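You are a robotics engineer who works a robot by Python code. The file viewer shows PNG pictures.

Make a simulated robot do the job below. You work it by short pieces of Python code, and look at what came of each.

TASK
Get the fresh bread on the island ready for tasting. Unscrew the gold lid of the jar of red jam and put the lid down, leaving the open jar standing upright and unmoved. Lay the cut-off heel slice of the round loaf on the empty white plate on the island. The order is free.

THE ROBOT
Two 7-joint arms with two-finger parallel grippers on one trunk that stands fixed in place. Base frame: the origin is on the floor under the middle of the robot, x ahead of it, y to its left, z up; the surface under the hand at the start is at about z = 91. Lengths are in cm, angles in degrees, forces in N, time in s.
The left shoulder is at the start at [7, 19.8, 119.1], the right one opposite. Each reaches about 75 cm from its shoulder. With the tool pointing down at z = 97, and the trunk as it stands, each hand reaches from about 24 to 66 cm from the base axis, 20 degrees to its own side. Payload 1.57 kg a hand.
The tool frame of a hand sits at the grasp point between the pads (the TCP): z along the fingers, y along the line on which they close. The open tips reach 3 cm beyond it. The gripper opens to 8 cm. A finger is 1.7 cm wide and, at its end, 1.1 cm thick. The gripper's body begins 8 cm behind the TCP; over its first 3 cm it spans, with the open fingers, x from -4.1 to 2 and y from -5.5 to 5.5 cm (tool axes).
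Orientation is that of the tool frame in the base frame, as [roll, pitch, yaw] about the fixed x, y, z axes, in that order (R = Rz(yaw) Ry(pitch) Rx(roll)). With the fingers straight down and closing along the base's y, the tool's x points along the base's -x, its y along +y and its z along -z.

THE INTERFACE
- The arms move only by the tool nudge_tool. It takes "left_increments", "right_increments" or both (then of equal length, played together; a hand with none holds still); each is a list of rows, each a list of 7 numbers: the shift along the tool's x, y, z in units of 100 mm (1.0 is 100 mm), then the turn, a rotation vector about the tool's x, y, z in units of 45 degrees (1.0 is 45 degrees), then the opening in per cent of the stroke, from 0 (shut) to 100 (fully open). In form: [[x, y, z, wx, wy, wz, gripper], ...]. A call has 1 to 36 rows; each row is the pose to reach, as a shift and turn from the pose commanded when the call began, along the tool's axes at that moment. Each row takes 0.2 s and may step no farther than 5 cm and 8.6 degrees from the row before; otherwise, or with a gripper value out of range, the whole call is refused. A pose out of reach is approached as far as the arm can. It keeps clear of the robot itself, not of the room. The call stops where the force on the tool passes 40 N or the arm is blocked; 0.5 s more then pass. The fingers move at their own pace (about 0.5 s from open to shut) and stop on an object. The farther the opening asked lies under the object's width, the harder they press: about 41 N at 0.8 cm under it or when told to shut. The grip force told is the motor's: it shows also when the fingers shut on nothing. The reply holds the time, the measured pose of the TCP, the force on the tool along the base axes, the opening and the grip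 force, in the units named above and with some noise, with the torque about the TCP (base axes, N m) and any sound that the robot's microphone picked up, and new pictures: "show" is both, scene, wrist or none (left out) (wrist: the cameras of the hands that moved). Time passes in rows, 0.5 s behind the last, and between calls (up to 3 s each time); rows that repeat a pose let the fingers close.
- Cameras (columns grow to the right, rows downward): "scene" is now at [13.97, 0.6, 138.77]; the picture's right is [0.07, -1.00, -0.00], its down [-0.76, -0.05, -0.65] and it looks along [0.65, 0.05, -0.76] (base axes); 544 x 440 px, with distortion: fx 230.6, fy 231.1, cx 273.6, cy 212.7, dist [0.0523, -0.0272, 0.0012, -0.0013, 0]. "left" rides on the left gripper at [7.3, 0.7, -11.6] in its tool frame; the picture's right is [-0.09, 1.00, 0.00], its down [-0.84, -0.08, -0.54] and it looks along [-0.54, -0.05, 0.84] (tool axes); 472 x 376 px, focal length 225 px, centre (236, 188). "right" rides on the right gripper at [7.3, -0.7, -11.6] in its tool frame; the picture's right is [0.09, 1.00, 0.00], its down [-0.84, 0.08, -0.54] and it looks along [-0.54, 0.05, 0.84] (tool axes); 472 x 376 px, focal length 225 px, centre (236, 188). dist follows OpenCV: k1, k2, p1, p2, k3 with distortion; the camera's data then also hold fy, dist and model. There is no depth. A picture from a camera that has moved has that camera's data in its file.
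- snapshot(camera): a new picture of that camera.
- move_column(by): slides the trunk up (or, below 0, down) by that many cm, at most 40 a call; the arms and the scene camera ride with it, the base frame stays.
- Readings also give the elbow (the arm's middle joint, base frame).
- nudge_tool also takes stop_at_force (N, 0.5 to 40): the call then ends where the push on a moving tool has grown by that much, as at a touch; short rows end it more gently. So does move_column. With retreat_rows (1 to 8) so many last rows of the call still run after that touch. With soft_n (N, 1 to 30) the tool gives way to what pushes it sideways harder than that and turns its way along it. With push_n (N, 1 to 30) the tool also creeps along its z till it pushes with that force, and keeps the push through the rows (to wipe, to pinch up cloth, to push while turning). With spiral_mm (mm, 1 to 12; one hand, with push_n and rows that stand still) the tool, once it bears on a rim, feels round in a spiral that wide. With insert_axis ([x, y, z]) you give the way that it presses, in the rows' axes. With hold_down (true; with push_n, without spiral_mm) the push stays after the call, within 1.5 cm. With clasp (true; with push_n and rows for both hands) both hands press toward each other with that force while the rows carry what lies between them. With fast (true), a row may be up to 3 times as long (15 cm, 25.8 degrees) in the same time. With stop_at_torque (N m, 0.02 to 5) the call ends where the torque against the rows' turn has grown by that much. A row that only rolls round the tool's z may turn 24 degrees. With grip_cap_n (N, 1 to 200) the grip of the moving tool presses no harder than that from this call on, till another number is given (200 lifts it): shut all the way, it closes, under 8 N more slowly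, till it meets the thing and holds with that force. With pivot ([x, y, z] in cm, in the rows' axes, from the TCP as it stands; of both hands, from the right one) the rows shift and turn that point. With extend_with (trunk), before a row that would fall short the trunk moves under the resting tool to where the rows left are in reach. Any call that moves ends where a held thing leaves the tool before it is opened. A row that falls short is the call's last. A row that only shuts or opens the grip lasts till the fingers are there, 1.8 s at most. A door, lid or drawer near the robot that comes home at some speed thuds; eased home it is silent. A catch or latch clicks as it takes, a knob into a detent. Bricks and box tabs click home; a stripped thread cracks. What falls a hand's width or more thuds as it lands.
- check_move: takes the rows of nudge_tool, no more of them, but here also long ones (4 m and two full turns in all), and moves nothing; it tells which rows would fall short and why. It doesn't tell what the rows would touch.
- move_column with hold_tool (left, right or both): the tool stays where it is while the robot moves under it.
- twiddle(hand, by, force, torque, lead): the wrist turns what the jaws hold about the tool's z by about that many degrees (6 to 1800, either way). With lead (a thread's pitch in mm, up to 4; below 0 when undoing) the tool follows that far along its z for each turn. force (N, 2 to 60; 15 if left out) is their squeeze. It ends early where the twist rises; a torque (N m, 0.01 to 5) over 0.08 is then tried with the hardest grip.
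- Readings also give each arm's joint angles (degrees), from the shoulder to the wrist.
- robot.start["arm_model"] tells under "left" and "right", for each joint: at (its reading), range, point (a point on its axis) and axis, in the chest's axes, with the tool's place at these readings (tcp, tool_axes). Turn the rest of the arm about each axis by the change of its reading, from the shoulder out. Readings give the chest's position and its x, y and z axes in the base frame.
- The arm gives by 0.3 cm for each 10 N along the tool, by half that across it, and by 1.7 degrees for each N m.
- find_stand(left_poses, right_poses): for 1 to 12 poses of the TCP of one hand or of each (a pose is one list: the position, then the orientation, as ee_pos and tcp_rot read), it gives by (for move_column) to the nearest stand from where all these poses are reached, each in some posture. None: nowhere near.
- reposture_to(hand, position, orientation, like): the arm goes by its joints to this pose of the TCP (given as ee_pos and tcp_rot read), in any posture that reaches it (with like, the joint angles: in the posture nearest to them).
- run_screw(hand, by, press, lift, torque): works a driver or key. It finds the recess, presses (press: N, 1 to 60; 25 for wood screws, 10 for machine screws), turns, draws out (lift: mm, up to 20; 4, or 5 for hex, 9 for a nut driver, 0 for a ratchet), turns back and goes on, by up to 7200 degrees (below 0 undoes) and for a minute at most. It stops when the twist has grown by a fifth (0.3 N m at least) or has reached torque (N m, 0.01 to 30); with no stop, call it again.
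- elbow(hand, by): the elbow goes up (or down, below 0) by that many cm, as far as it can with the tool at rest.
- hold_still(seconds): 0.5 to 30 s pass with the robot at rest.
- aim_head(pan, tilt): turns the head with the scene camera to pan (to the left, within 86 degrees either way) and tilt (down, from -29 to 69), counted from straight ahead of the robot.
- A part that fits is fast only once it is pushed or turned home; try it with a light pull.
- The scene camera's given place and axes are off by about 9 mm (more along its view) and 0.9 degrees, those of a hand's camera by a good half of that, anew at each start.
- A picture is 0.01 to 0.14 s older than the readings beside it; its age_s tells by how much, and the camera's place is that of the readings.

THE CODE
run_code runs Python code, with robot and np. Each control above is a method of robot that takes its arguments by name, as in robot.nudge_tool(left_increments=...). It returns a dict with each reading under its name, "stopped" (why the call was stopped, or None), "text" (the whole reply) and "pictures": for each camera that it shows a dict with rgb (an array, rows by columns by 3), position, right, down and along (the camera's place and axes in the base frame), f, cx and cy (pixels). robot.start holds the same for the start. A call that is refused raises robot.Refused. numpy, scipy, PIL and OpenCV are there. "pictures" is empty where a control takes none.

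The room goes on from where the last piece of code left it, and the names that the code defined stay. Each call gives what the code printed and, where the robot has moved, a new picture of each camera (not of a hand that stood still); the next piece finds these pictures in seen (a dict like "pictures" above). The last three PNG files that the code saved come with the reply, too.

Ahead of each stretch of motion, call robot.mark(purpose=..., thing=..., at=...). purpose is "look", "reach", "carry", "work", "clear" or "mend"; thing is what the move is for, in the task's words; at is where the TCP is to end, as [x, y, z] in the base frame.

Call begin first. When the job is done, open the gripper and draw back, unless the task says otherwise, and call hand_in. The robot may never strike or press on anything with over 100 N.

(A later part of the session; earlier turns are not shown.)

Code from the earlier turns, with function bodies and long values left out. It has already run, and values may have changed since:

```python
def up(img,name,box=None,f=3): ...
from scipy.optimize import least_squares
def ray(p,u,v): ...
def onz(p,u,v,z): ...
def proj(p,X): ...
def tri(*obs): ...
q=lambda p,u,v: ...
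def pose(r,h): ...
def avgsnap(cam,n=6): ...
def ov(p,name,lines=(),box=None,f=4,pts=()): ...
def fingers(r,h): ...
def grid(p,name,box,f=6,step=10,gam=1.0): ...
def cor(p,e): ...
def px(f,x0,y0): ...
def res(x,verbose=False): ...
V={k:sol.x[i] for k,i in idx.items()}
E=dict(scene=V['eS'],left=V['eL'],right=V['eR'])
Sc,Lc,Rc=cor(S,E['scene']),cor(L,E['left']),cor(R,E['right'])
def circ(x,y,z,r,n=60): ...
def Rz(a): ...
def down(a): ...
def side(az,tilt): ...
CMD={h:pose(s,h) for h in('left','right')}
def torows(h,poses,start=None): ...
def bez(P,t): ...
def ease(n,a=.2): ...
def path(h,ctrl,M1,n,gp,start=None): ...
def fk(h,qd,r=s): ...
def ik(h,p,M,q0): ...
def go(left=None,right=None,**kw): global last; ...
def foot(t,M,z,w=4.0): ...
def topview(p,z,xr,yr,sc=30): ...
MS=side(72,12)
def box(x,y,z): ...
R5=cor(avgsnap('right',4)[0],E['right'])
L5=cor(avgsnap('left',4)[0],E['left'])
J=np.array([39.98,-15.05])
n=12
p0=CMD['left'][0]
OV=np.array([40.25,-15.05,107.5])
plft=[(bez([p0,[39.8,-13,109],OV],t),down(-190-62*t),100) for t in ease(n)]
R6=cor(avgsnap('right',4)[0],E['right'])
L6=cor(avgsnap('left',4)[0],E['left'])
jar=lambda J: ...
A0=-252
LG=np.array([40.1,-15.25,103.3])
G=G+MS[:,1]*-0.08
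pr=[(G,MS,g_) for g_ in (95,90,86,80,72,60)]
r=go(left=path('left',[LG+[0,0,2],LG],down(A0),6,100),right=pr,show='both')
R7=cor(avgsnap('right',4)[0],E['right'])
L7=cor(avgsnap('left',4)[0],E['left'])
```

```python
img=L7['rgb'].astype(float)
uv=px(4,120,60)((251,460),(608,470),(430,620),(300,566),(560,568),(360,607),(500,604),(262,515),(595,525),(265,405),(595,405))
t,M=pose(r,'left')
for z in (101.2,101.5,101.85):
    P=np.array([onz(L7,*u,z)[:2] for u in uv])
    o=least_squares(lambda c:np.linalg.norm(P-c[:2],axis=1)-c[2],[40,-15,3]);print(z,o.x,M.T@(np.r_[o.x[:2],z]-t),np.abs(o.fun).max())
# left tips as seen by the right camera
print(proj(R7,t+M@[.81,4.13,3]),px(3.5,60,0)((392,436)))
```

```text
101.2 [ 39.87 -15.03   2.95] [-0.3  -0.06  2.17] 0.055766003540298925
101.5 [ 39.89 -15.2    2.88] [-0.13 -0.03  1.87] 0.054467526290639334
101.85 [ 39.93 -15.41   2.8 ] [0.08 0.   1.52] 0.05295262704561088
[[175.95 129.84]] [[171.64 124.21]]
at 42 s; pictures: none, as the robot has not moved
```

```python
LG=np.array([40.08,-15.12,103.05])
r=go(left=[(LG,down(A0),g_) for g_ in (85,75,65,50,50)])
robot.mark(purpose='work',thing='unscrew the gold lid of the jar',at=LG.tolist())
r=go(left=[(LG+[0,0,.03*a/40],down(A0+a),50) for a in (3,8,15,23,31,39,45)],stop_at_torque=3,show='both')
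```

```text
t: 43.7
left_ee_pos: [39.85, -15.07, 103.1]
left_tcp_rot: [-179.7, 0.3, -72.2]
left_wrist_force: [2.8, 0.0, 0.6]
left_mean force: [2.32, 0.17, 0.14]
left_torque: [0.0, 0.1, 0.0]
left_gripper_width: 5.99
left_grip_force: 37.7
left_joint angles: [93.3, -8.7, -83.3, 81.5, 92.0, -96.8, -161.6]
left_elbow: [31.0, 13.52, 121.15]
right_ee_pos: [39.73, -15.48, 95.49]
right_tcp_rot: [178.6, -78.4, 73.3]
right_wrist_force: [-0.5, 0.7, 2.3]
right_mean force: [-1.13, -0.68, 0.2]
right_torque: [-0.05, -0.15, 0.02]
right_gripper_width: 6.96
right_grip_force: 41.4
right_joint angles: [59.6, 85.2, -106.8, 112.2, 9.2, 42.6, -141.1]
right_elbow: [10.77, -44.39, 116.05]
left joints allow a turn about the tool's z of: [10.0, -340.0]
trunk travel left (down, up): [-76.4, 17.6]
chest position: [0.3, -0.24, 119.04]
chest axes: [[1.0, 0.0, -0.0024], [0.0, 1.0, 0.0015], [0.0024, -0.0015, 1.0]]
head pan, tilt: [4.1, 49.4]
t: 45.5
left_ee_pos: [39.92, -15.06, 103.11]
left_tcp_rot: [-179.7, 0.0, -27.0]
left_wrist_force: [2.8, 0.5, 1.7]
left_torque: [-0.02, 0.13, -0.08]
left_gripper_width: 5.99
left_grip_force: 37.4
left_joint angles: [95.8, -8.5, -84.9, 81.1, 94.8, -95.2, -116.8]
left_elbow: [31.18, 13.27, 121.62]
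right_ee_pos: [39.7, -15.5, 95.5]
right_tcp_rot: [178.5, -78.4, 73.6]
right_wrist_force: [-1.1, -1.2, 4.4]
right_torque: [-0.03, -0.14, 0.1]
right_gripper_width: 6.96
right_grip_force: 40.9
right_joint angles: [59.8, 85.5, -106.6, 112.4, 8.8, 42.7, -140.5]
right_elbow: [10.58, -44.28, 115.93]
left joints allow a turn about the tool's z of: [50.0, -290.0]
trunk travel left (down, up): [-76.4, 17.6]
chest position: [0.28, -0.14, 118.82]
chest axes: [[1.0, 0.0, -0.0021], [0.0, 1.0, 0.0014], [0.0021, -0.0014, 1.0]]
head pan, tilt: [4.1, 49.4]
at 45 s; pictures: scene, left
```

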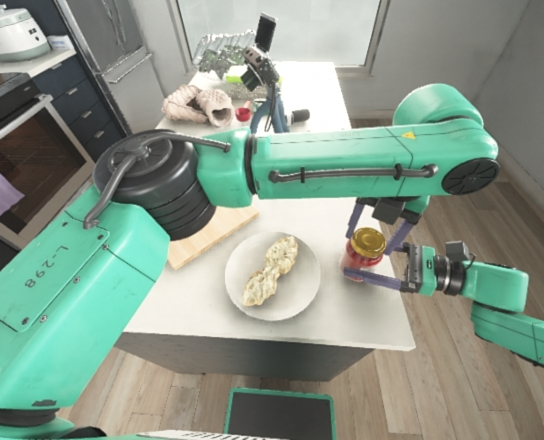

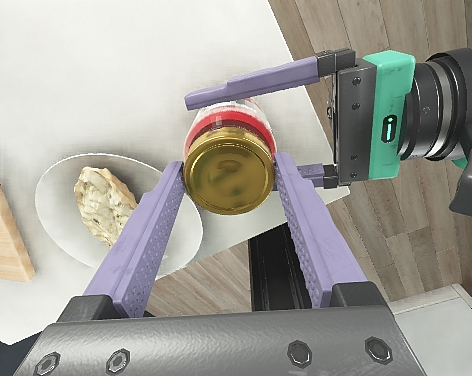

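```python
def turn(a0,a1,z0,z1,n):
    return [(np.r_[LG[:2],z0+(z1-z0)*t],down(A0+a0+(a1-a0)*t),50) for t in ease(n,.15)]
r=go(left=turn(45,190,103.09,103.3,11),stop_at_torque=1.0,show='both')
up(avgsnap('right',3)[0]['rgb'],'a.png',(60,0,440,300),3)
```

```text
t: 48.0
left_ee_pos: [39.82, -14.94, 103.31]
left_tcp_rot: [179.8, -0.2, 118.0]
left_wrist_force: [0.3, 3.8, 0.4]
left_torque: [0.12, -0.03, -0.06]
left_gripper_width: 5.99
left_grip_force: 37.7
left_joint angles: [98.3, -8.2, -87.6, 81.5, 97.7, -92.6, 28.1]
left_elbow: [31.17, 13.69, 122.75]
right_ee_pos: [39.78, -15.49, 95.4]
right_tcp_rot: [-179.6, -78.3, 71.5]
right_wrist_force: [0.3, -2.1, 4.8]
right_torque: [0.0, 0.06, 0.0]
right_gripper_width: 6.96
right_grip_force: 41.3
right_joint angles: [59.5, 85.0, -106.8, 111.7, 9.1, 42.9, -140.7]
right_elbow: [10.82, -44.6, 115.89]
left joints allow a turn about the tool's z of: [200.0, -150.0]
trunk travel left (down, up): [-76.4, 17.6]
chest position: [0.21, -0.18, 119.06]
chest axes: [[1.0, 0.0, -0.0017], [0.0, 1.0, 0.001], [0.0017, -0.001, 1.0]]
head pan, tilt: [4.1, 49.4]
at 48 s; pictures: scene, left, a.png
```

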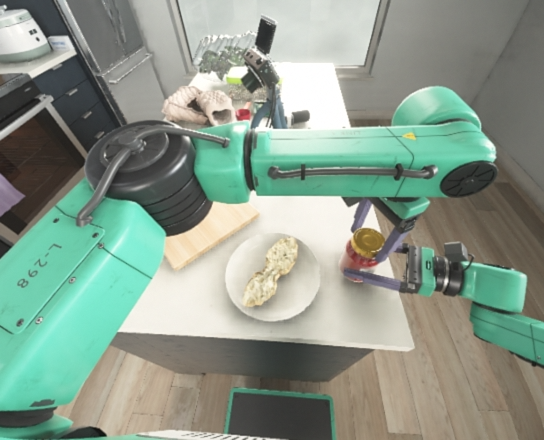

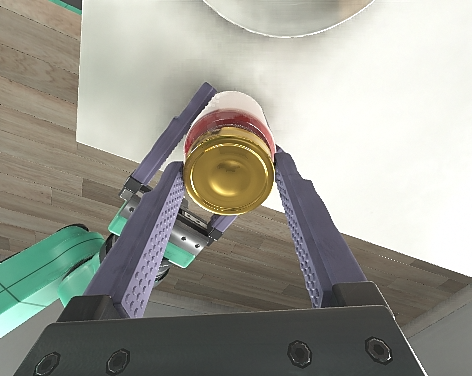

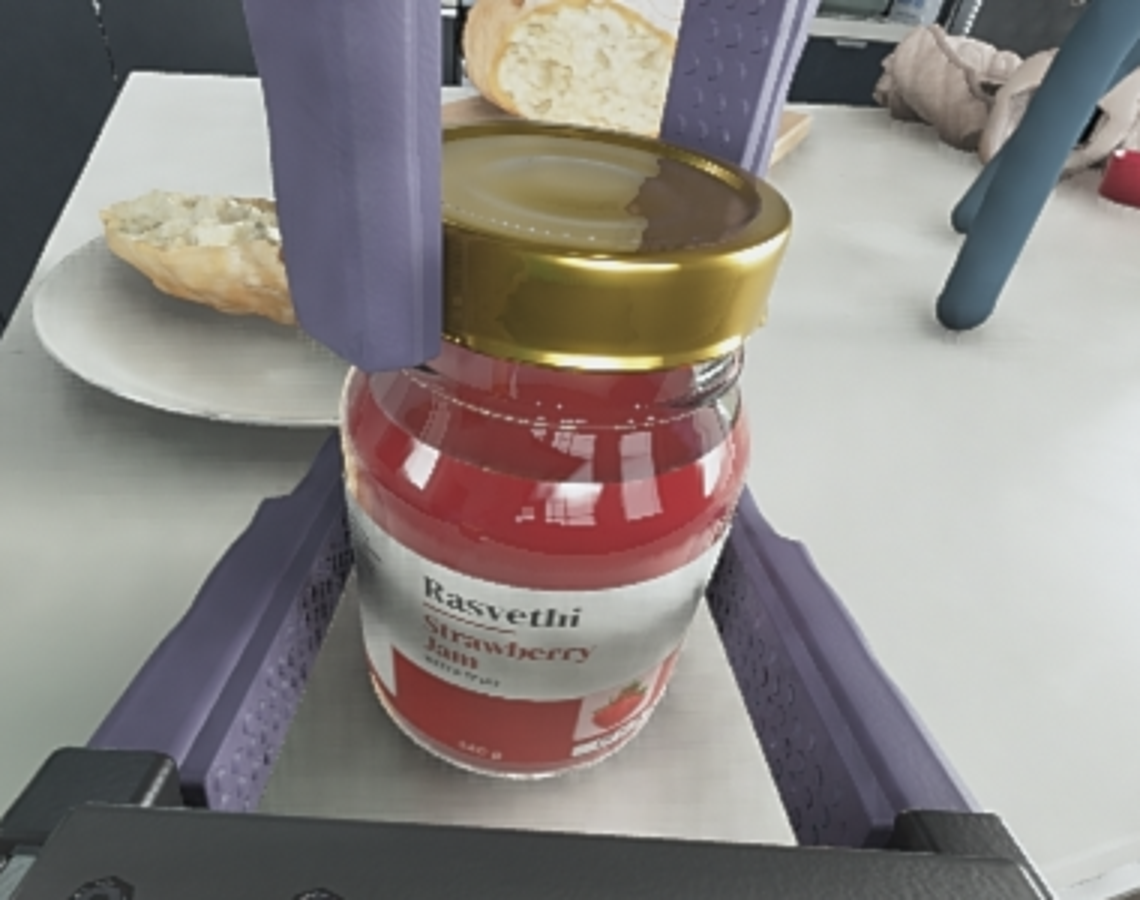

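```python
LG[1]=-15.06
r=go(left=turn(190,327,103.3,103.5,10),stop_at_torque=1.0)
if not r['stopped']:
    p,M=CMD['left']
    r=go(left=[(p+[0,0,d],M,50) for d in (.1,.2,.3,.45,.6,.9,1.3,1.8,2.3)],stop_at_force=4,show='both')
up(avgsnap('right',3)[0]['rgb'],'a.png',(60,0,440,300),3)
```

```text
t: 50.4
left_ee_pos: [39.94, -15.07, 103.52]
left_tcp_rot: [179.9, 0.2, -105.0]
left_wrist_force: [1.0, -1.4, -0.2]
left_torque: [-0.06, -0.02, 0.01]
left_gripper_width: 5.99
left_grip_force: 37.8
left_joint angles: [105.0, -8.5, -93.0, 80.8, 105.4, -87.4, 163.6]
left_elbow: [30.97, 13.21, 125.54]
right_ee_pos: [39.79, -15.45, 95.39]
right_tcp_rot: [179.9, -77.9, 72.1]
right_wrist_force: [0.4, -0.1, 3.5]
right_torque: [-0.13, 0.13, 0.03]
right_gripper_width: 6.96
right_grip_force: 40.8
right_joint angles: [59.7, 85.2, -106.7, 112.2, 8.7, 42.3, -140.3]
right_elbow: [10.74, -44.29, 116.0]
left joints allow a turn about the tool's z of: [330.0, -10.0]
trunk travel left (down, up): [-76.4, 17.6]
chest position: [0.26, -0.19, 119.01]
chest axes: [[1.0, 0.0, -0.0019], [0.0, 1.0, 0.0018], [0.0019, -0.0018, 1.0]]
head pan, tilt: [4.1, 49.4]
t: 52.7
left_ee_pos: [39.87, -14.99, 105.85]
left_tcp_rot: [179.9, 0.3, -105.1]
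left_wrist_force: [0.0, -0.4, -0.6]
left_torque: [0.01, 0.0, -0.03]
left_gripper_width: 5.99
left_grip_force: 37.0
left_joint angles: [106.8, -8.9, -90.4, 79.1, 106.8, -90.3, 162.8]
left_elbow: [29.94, 13.23, 125.9]
right_ee_pos: [39.79, -15.45, 95.39]
right_tcp_rot: [179.6, -78.0, 72.2]
right_wrist_force: [0.1, -1.3, 3.8]
right_torque: [0.03, -0.06, -0.01]
right_gripper_width: 6.96
right_grip_force: 40.4
right_joint angles: [59.7, 85.2, -106.8, 112.1, 8.9, 42.5, -140.5]
right_elbow: [10.74, -44.29, 116.0]
left joints allow a turn about the tool's z of: [330.0, -10.0]
trunk travel left (down, up): [-76.4, 17.6]
chest position: [0.26, -0.17, 119.01]
chest axes: [[1.0, 0.0, -0.0019], [0.0, 1.0, 0.0016], [0.0019, -0.0016, 1.0]]
head pan, tilt: [4.1, 49.4]
at 53 s; pictures: scene, left, a.png
```

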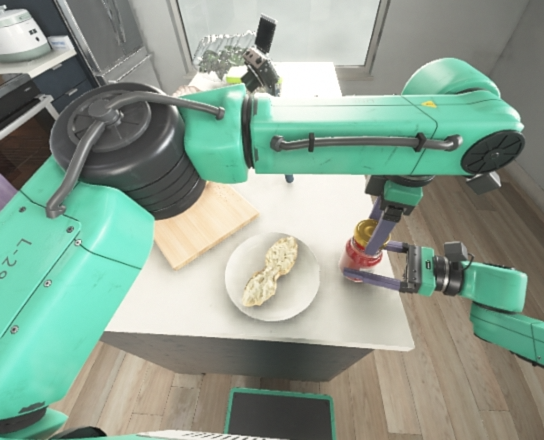

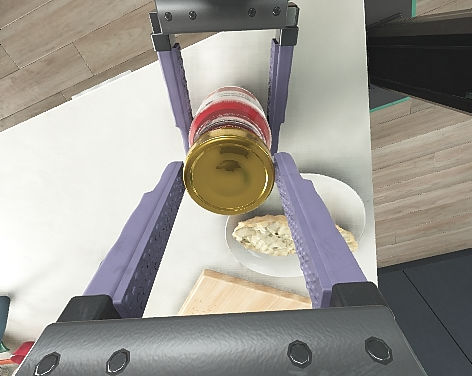

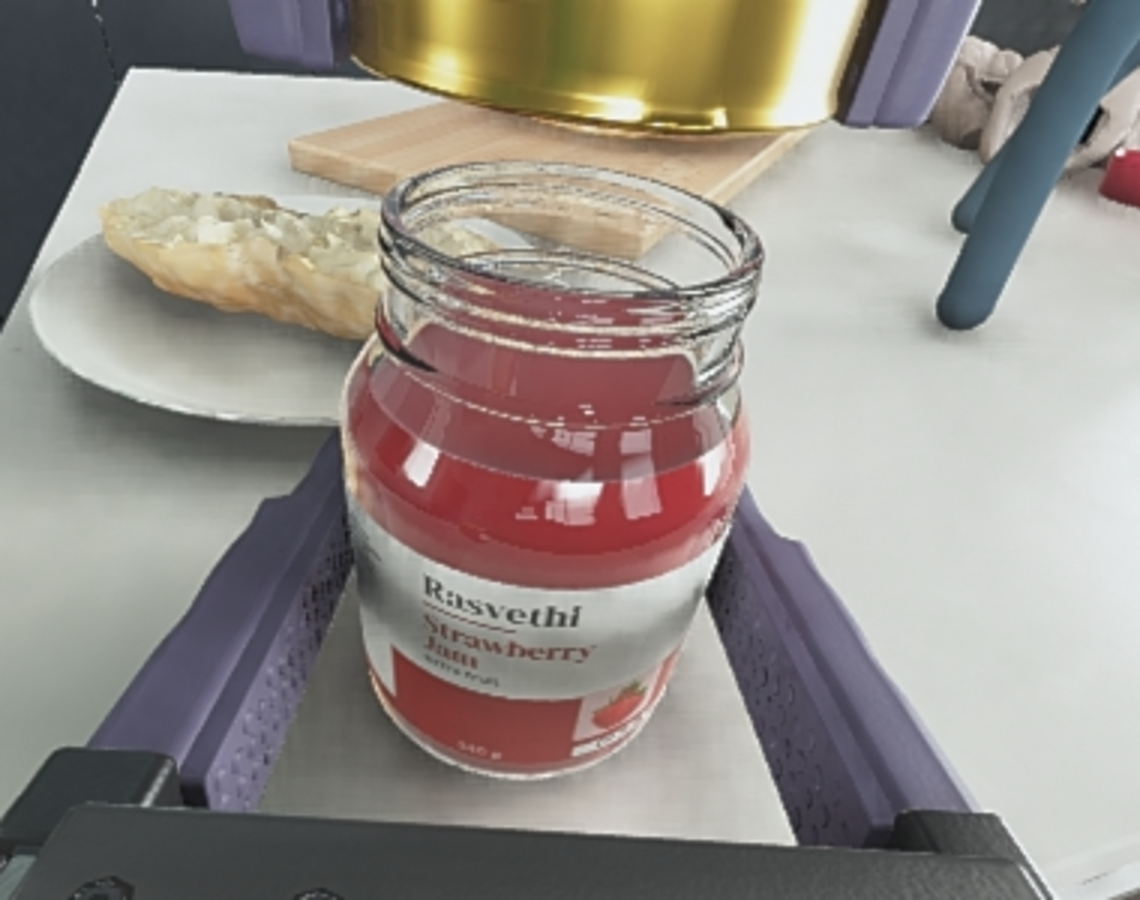

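```python
print('strap',tri(q(Sc,668,330),q(Lc,486,682)))
D=np.array([51,-7,93.8]);MD=down(5)
p0=CMD['left'][0]
ps=[(bez([p0,[45,-11.5,109],[52,-6.3,108],[51,-7,102],[51,-7,95.3]],t),down(75-70*t),50) for t in ease(13)]
c=robot.check_move(left_increments=torows('left',ps+[(D,MD,50)]))['text'];print(c)
print([(round(np.linalg.norm(p[:2]-J),1),round(p[2]-3,1)) for p,_,_ in ps])
if c.startswith('every'):
    robot.mark(purpose='carry',thing='gold lid, to put it down on the island',at=D.tolist())
    r=go(left=ps)
    if not r['stopped']:
        r=go(left=[(np.r_[D[:2],z],MD,50) for z in (94.9,94.55,94.3,94.1,93.9,93.7,93.5,93.3)],stop_at_force=3,show='both')
```

```text
strap (array([ 73.38,   6.99, 103.42]), [0.2, 0.2])
every row is in reach
[(np.float64(0.5), np.float64(103.0)), (np.float64(1.9), np.float64(103.6)), (np.float64(4.3), np.float64(104.2)), (np.float64(6.7), np.float64(104.4)), (np.float64(8.8), np.float64(104.1)), (np.float64(10.6), np.float64(103.4)), (np.float64(12.0), np.float64(102.2)), (np.float64(12.9), np.float64(100.6)), (np.float64(13.5), np.float64(98.7)), (np.float64(13.7), np.float64(96.5)), (np.float64(13.7), np.float64(94.3)), (np.float64(13.6), np.float64(92.8)), (np.float64(13.6), np.float64(92.3))]
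t: 55.7
left_ee_pos: [50.84, -7.04, 95.29]
left_tcp_rot: [179.9, 0.1, -175.1]
left_wrist_force: [-1.4, -0.4, 0.0]
left_torque: [-0.02, 0.02, -0.03]
left_gripper_width: 5.99
left_grip_force: 37.0
left_joint angles: [91.7, -2.2, -97.6, 65.7, 94.5, -83.6, 72.5]
left_elbow: [31.81, 15.95, 119.21]
right_ee_pos: [39.78, -15.45, 95.38]
right_tcp_rot: [179.6, -78.0, 72.2]
right_wrist_force: [0.8, -0.8, 4.2]
right_torque: [-0.07, 0.0, 0.03]
right_gripper_width: 6.96
right_grip_force: 40.4
right_joint angles: [59.7, 85.4, -106.7, 112.3, 8.8, 42.5, -140.4]
right_elbow: [11.2, -44.79, 115.68]
left joints allow a turn about the tool's z of: [240.0, -100.0]
trunk travel left (down, up): [-76.4, 17.6]
chest position: [0.26, -0.04, 119.0]
chest axes: [[1.0, 0.0, -0.0023], [0.0, 1.0, 0.0014], [0.0023, -0.0014, 1.0]]
head pan, tilt: [4.1, 49.4]
t: 57.6
left_ee_pos: [50.93, -6.88, 94.04]
left_tcp_rot: [179.9, 0.1, -175.0]
left_wrist_force: [-0.8, -0.1, -0.6]
left_torque: [0.01, 0.02, 0.02]
left_gripper_width: 5.99
left_grip_force: 37.4
left_joint angles: [90.1, -2.6, -98.2, 65.0, 93.4, -82.4, 72.3]
left_elbow: [31.74, 15.81, 118.52]
right_ee_pos: [39.78, -15.45, 95.38]
right_tcp_rot: [179.6, -78.0, 72.2]
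right_wrist_force: [0.5, -1.4, 3.3]
right_torque: [-0.09, 0.01, 0.0]
right_gripper_width: 6.96
right_grip_force: 41.1
right_joint angles: [59.7, 85.4, -106.7, 112.3, 8.8, 42.5, -140.4]
right_elbow: [11.2, -44.79, 115.68]
left joints allow a turn about the tool's z of: [240.0, -100.0]
trunk travel left (down, up): [-76.4, 17.6]
chest position: [0.26, -0.05, 119.0]
chest axes: [[1.0, 0.0, -0.0022], [0.0, 1.0, 0.0014], [0.0022, -0.0014, 1.0]]
head pan, tilt: [4.1, 49.4]
stopped in row 7 (left hand): the force on the tool changed by as much as was asked; the commanded pose now lies on the row's line, as far along as the tool got
at 58 s; pictures: scene, left
```

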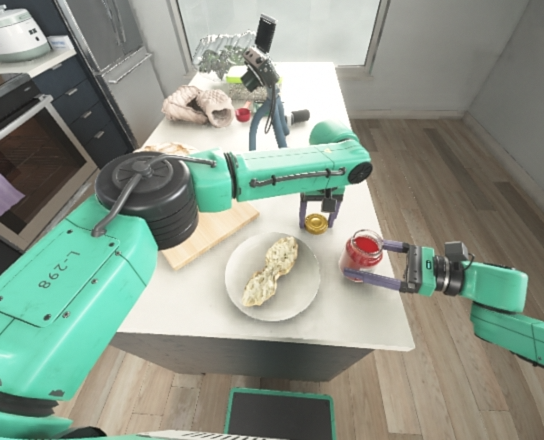

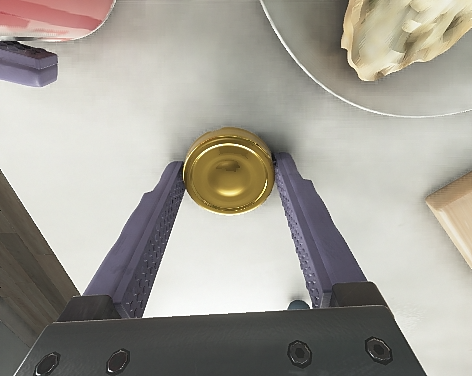

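```python
p0,M0=CMD['left'];g0,N0=CMD['right']
LE=np.array([46,6,110.]);RE=g0-N0[:,2]*13+[0,0,2]
lp=[(p0,M0,g_) for g_ in (76,88,100,100)]+[(bez([p0,p0+[0,0,12],LE],t),M0,100) for t in ease(11)]
rp=[(g0,N0,g_) for g_ in (88,96,100,100)]+[(bez([g0,g0-N0[:,2]*7,RE],t),N0,100) for t in ease(11)]
c=robot.check_move(left_increments=torows('left',lp),right_increments=torows('right',rp))['text'];print(c)
if c.startswith('every'):
    robot.mark(purpose='clear',thing='gold lid and open jar',at=LE.tolist())
    r=go(left=lp,right=rp,show='both')
    S9,L9,R9=[cor(avgsnap(k,4)[0],E[k]) for k in('scene','left','right')]
    ov(S9,'a.png',jar(J)+[circ(*V['pl'])],(100,140,440,350),4,pts=[[*V['A'],92.55],[*V['B'],92.55]]);ov(L9,'b.png',[circ(*V['pl'])],None,2.5);ov(R9,'c.png',jar(J)[2:],(60,0,460,260),3)
```

```text
every row is in reach
t: 61.2
left_ee_pos: [45.95, 6.05, 109.96]
left_tcp_rot: [179.9, 0.2, -175.1]
left_wrist_force: [-0.5, 0.4, 0.4]
left_torque: [0.03, 0.0, 0.0]
left_gripper_width: 7.97
left_grip_force: 0.1
left_joint angles: [107.2, 30.4, -86.8, 100.6, 106.6, -98.6, 76.8]
left_elbow: [28.85, 30.09, 126.16]
right_ee_pos: [35.8, -27.57, 99.97]
right_tcp_rot: [-179.5, -78.2, 71.4]
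right_wrist_force: [-1.4, 0.2, -0.4]
right_torque: [-0.03, 0.0, 0.0]
right_gripper_width: 7.96
right_grip_force: 0.0
right_joint angles: [59.0, 102.2, -102.2, 103.9, 0.9, 66.8, -131.8]
right_elbow: [4.41, -44.8, 119.94]
left joints allow a turn about the tool's z of: [250.0, -100.0]
right joints allow a turn about the tool's z of: [310.0, -40.0]
trunk travel left (down, up): [-76.4, 17.6]
chest position: [0.21, -0.01, 118.96]
chest axes: [[1.0, 0.0, -0.0019], [0.0, 1.0, 0.0011], [0.0019, -0.0011, 1.0]]
head pan, tilt: [4.1, 49.4]
at 61 s; pictures: scene, right, left, a.png, b.png, c.png
```

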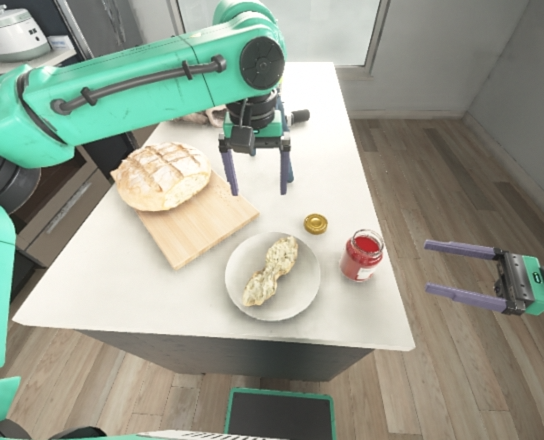

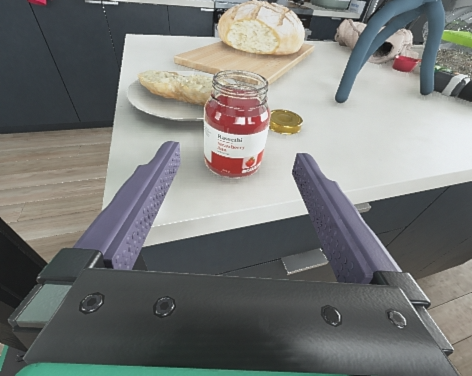

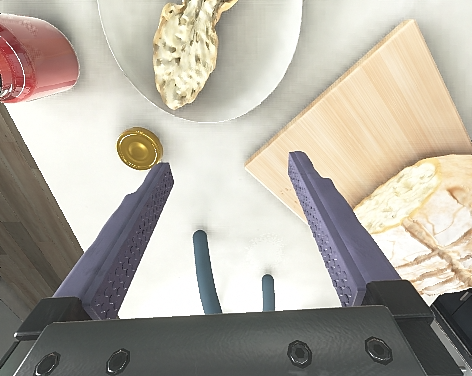

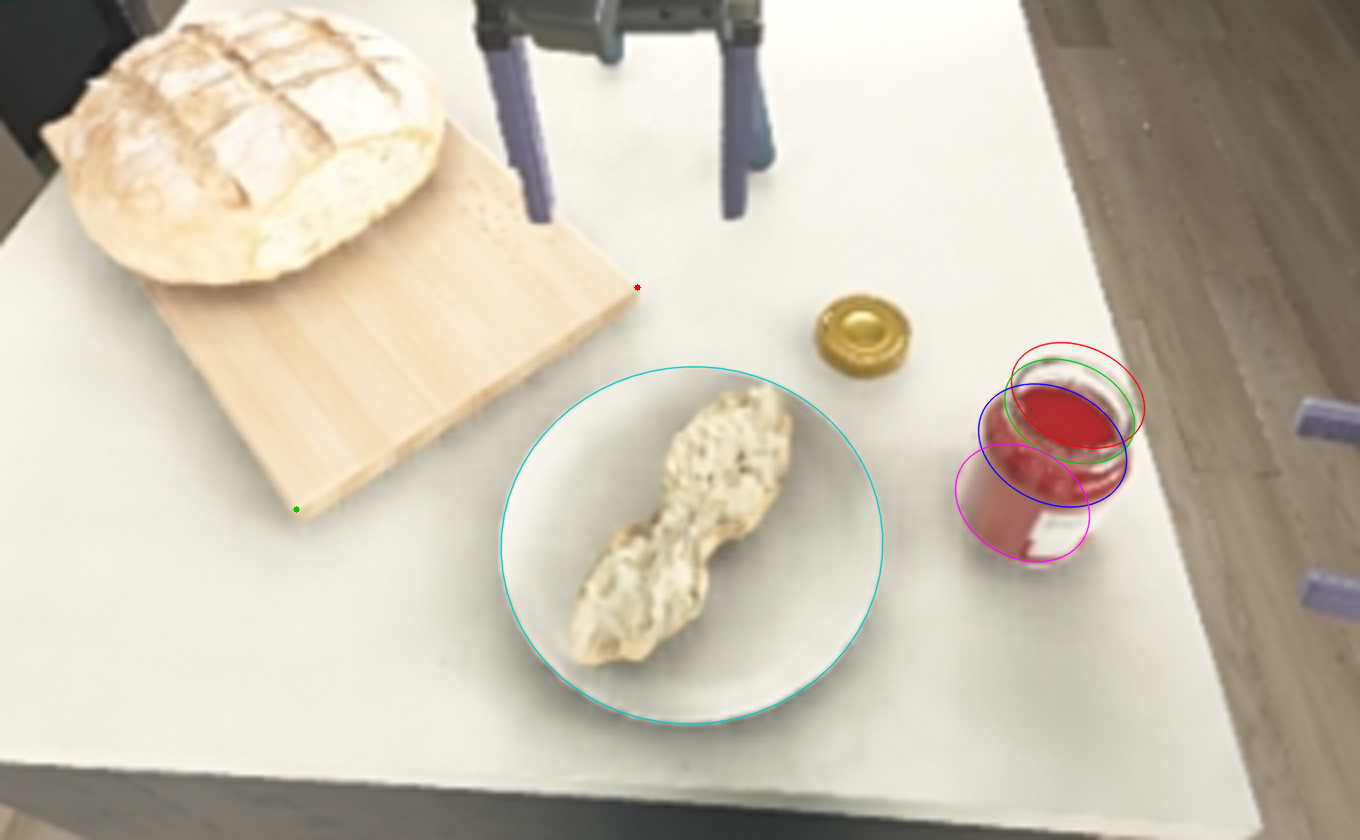

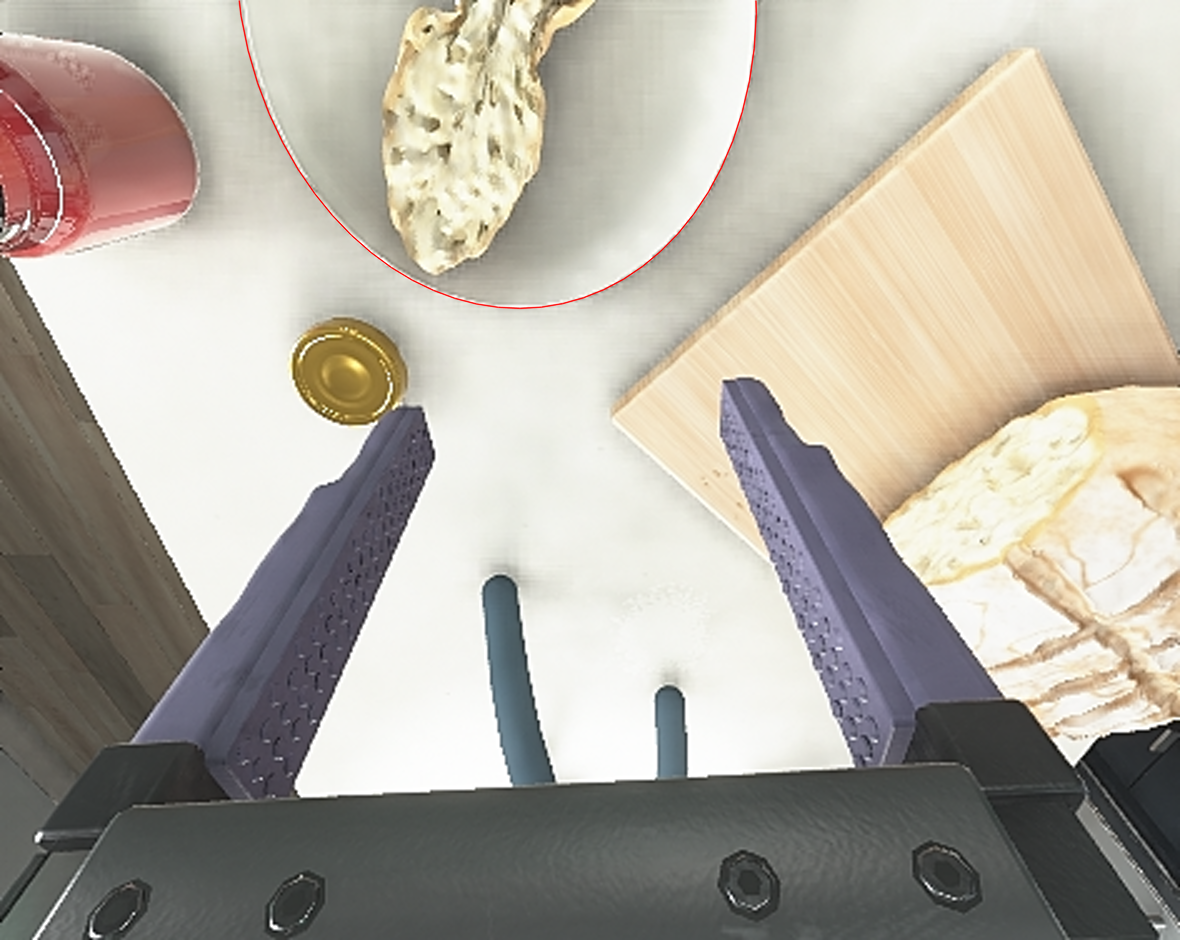

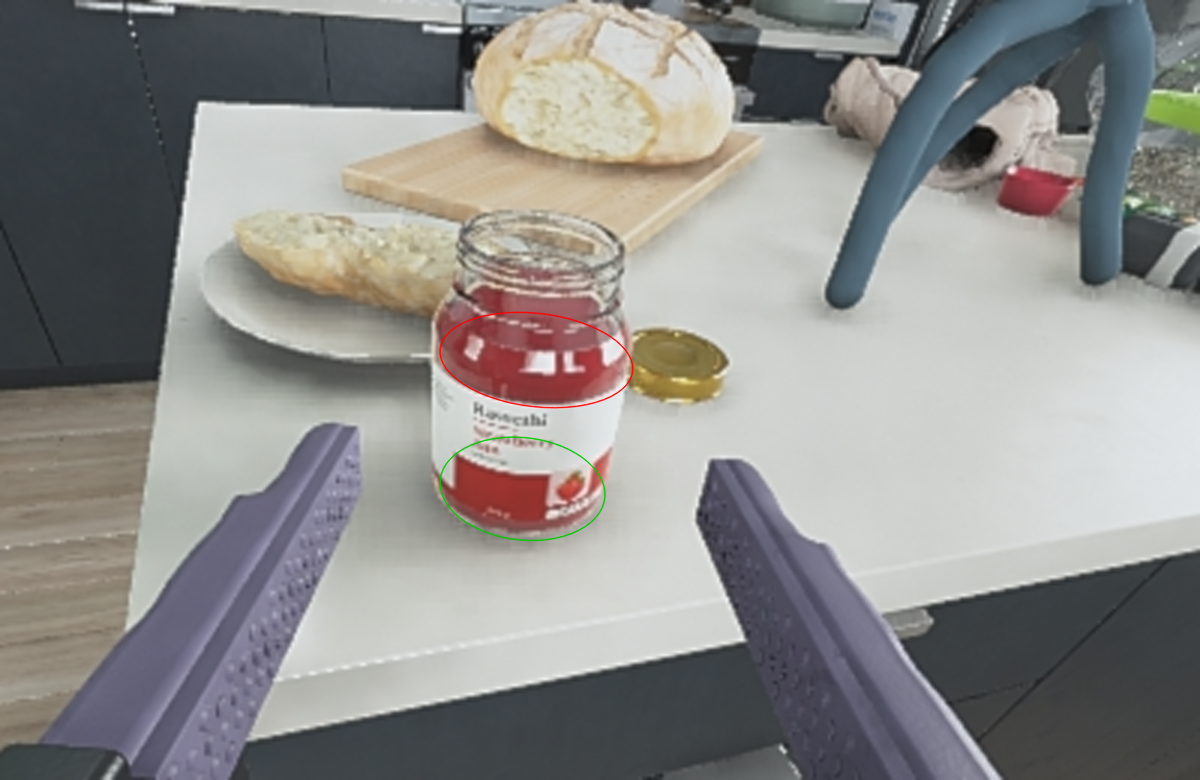

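Request:
hand_in()

```text
Handed in.
```

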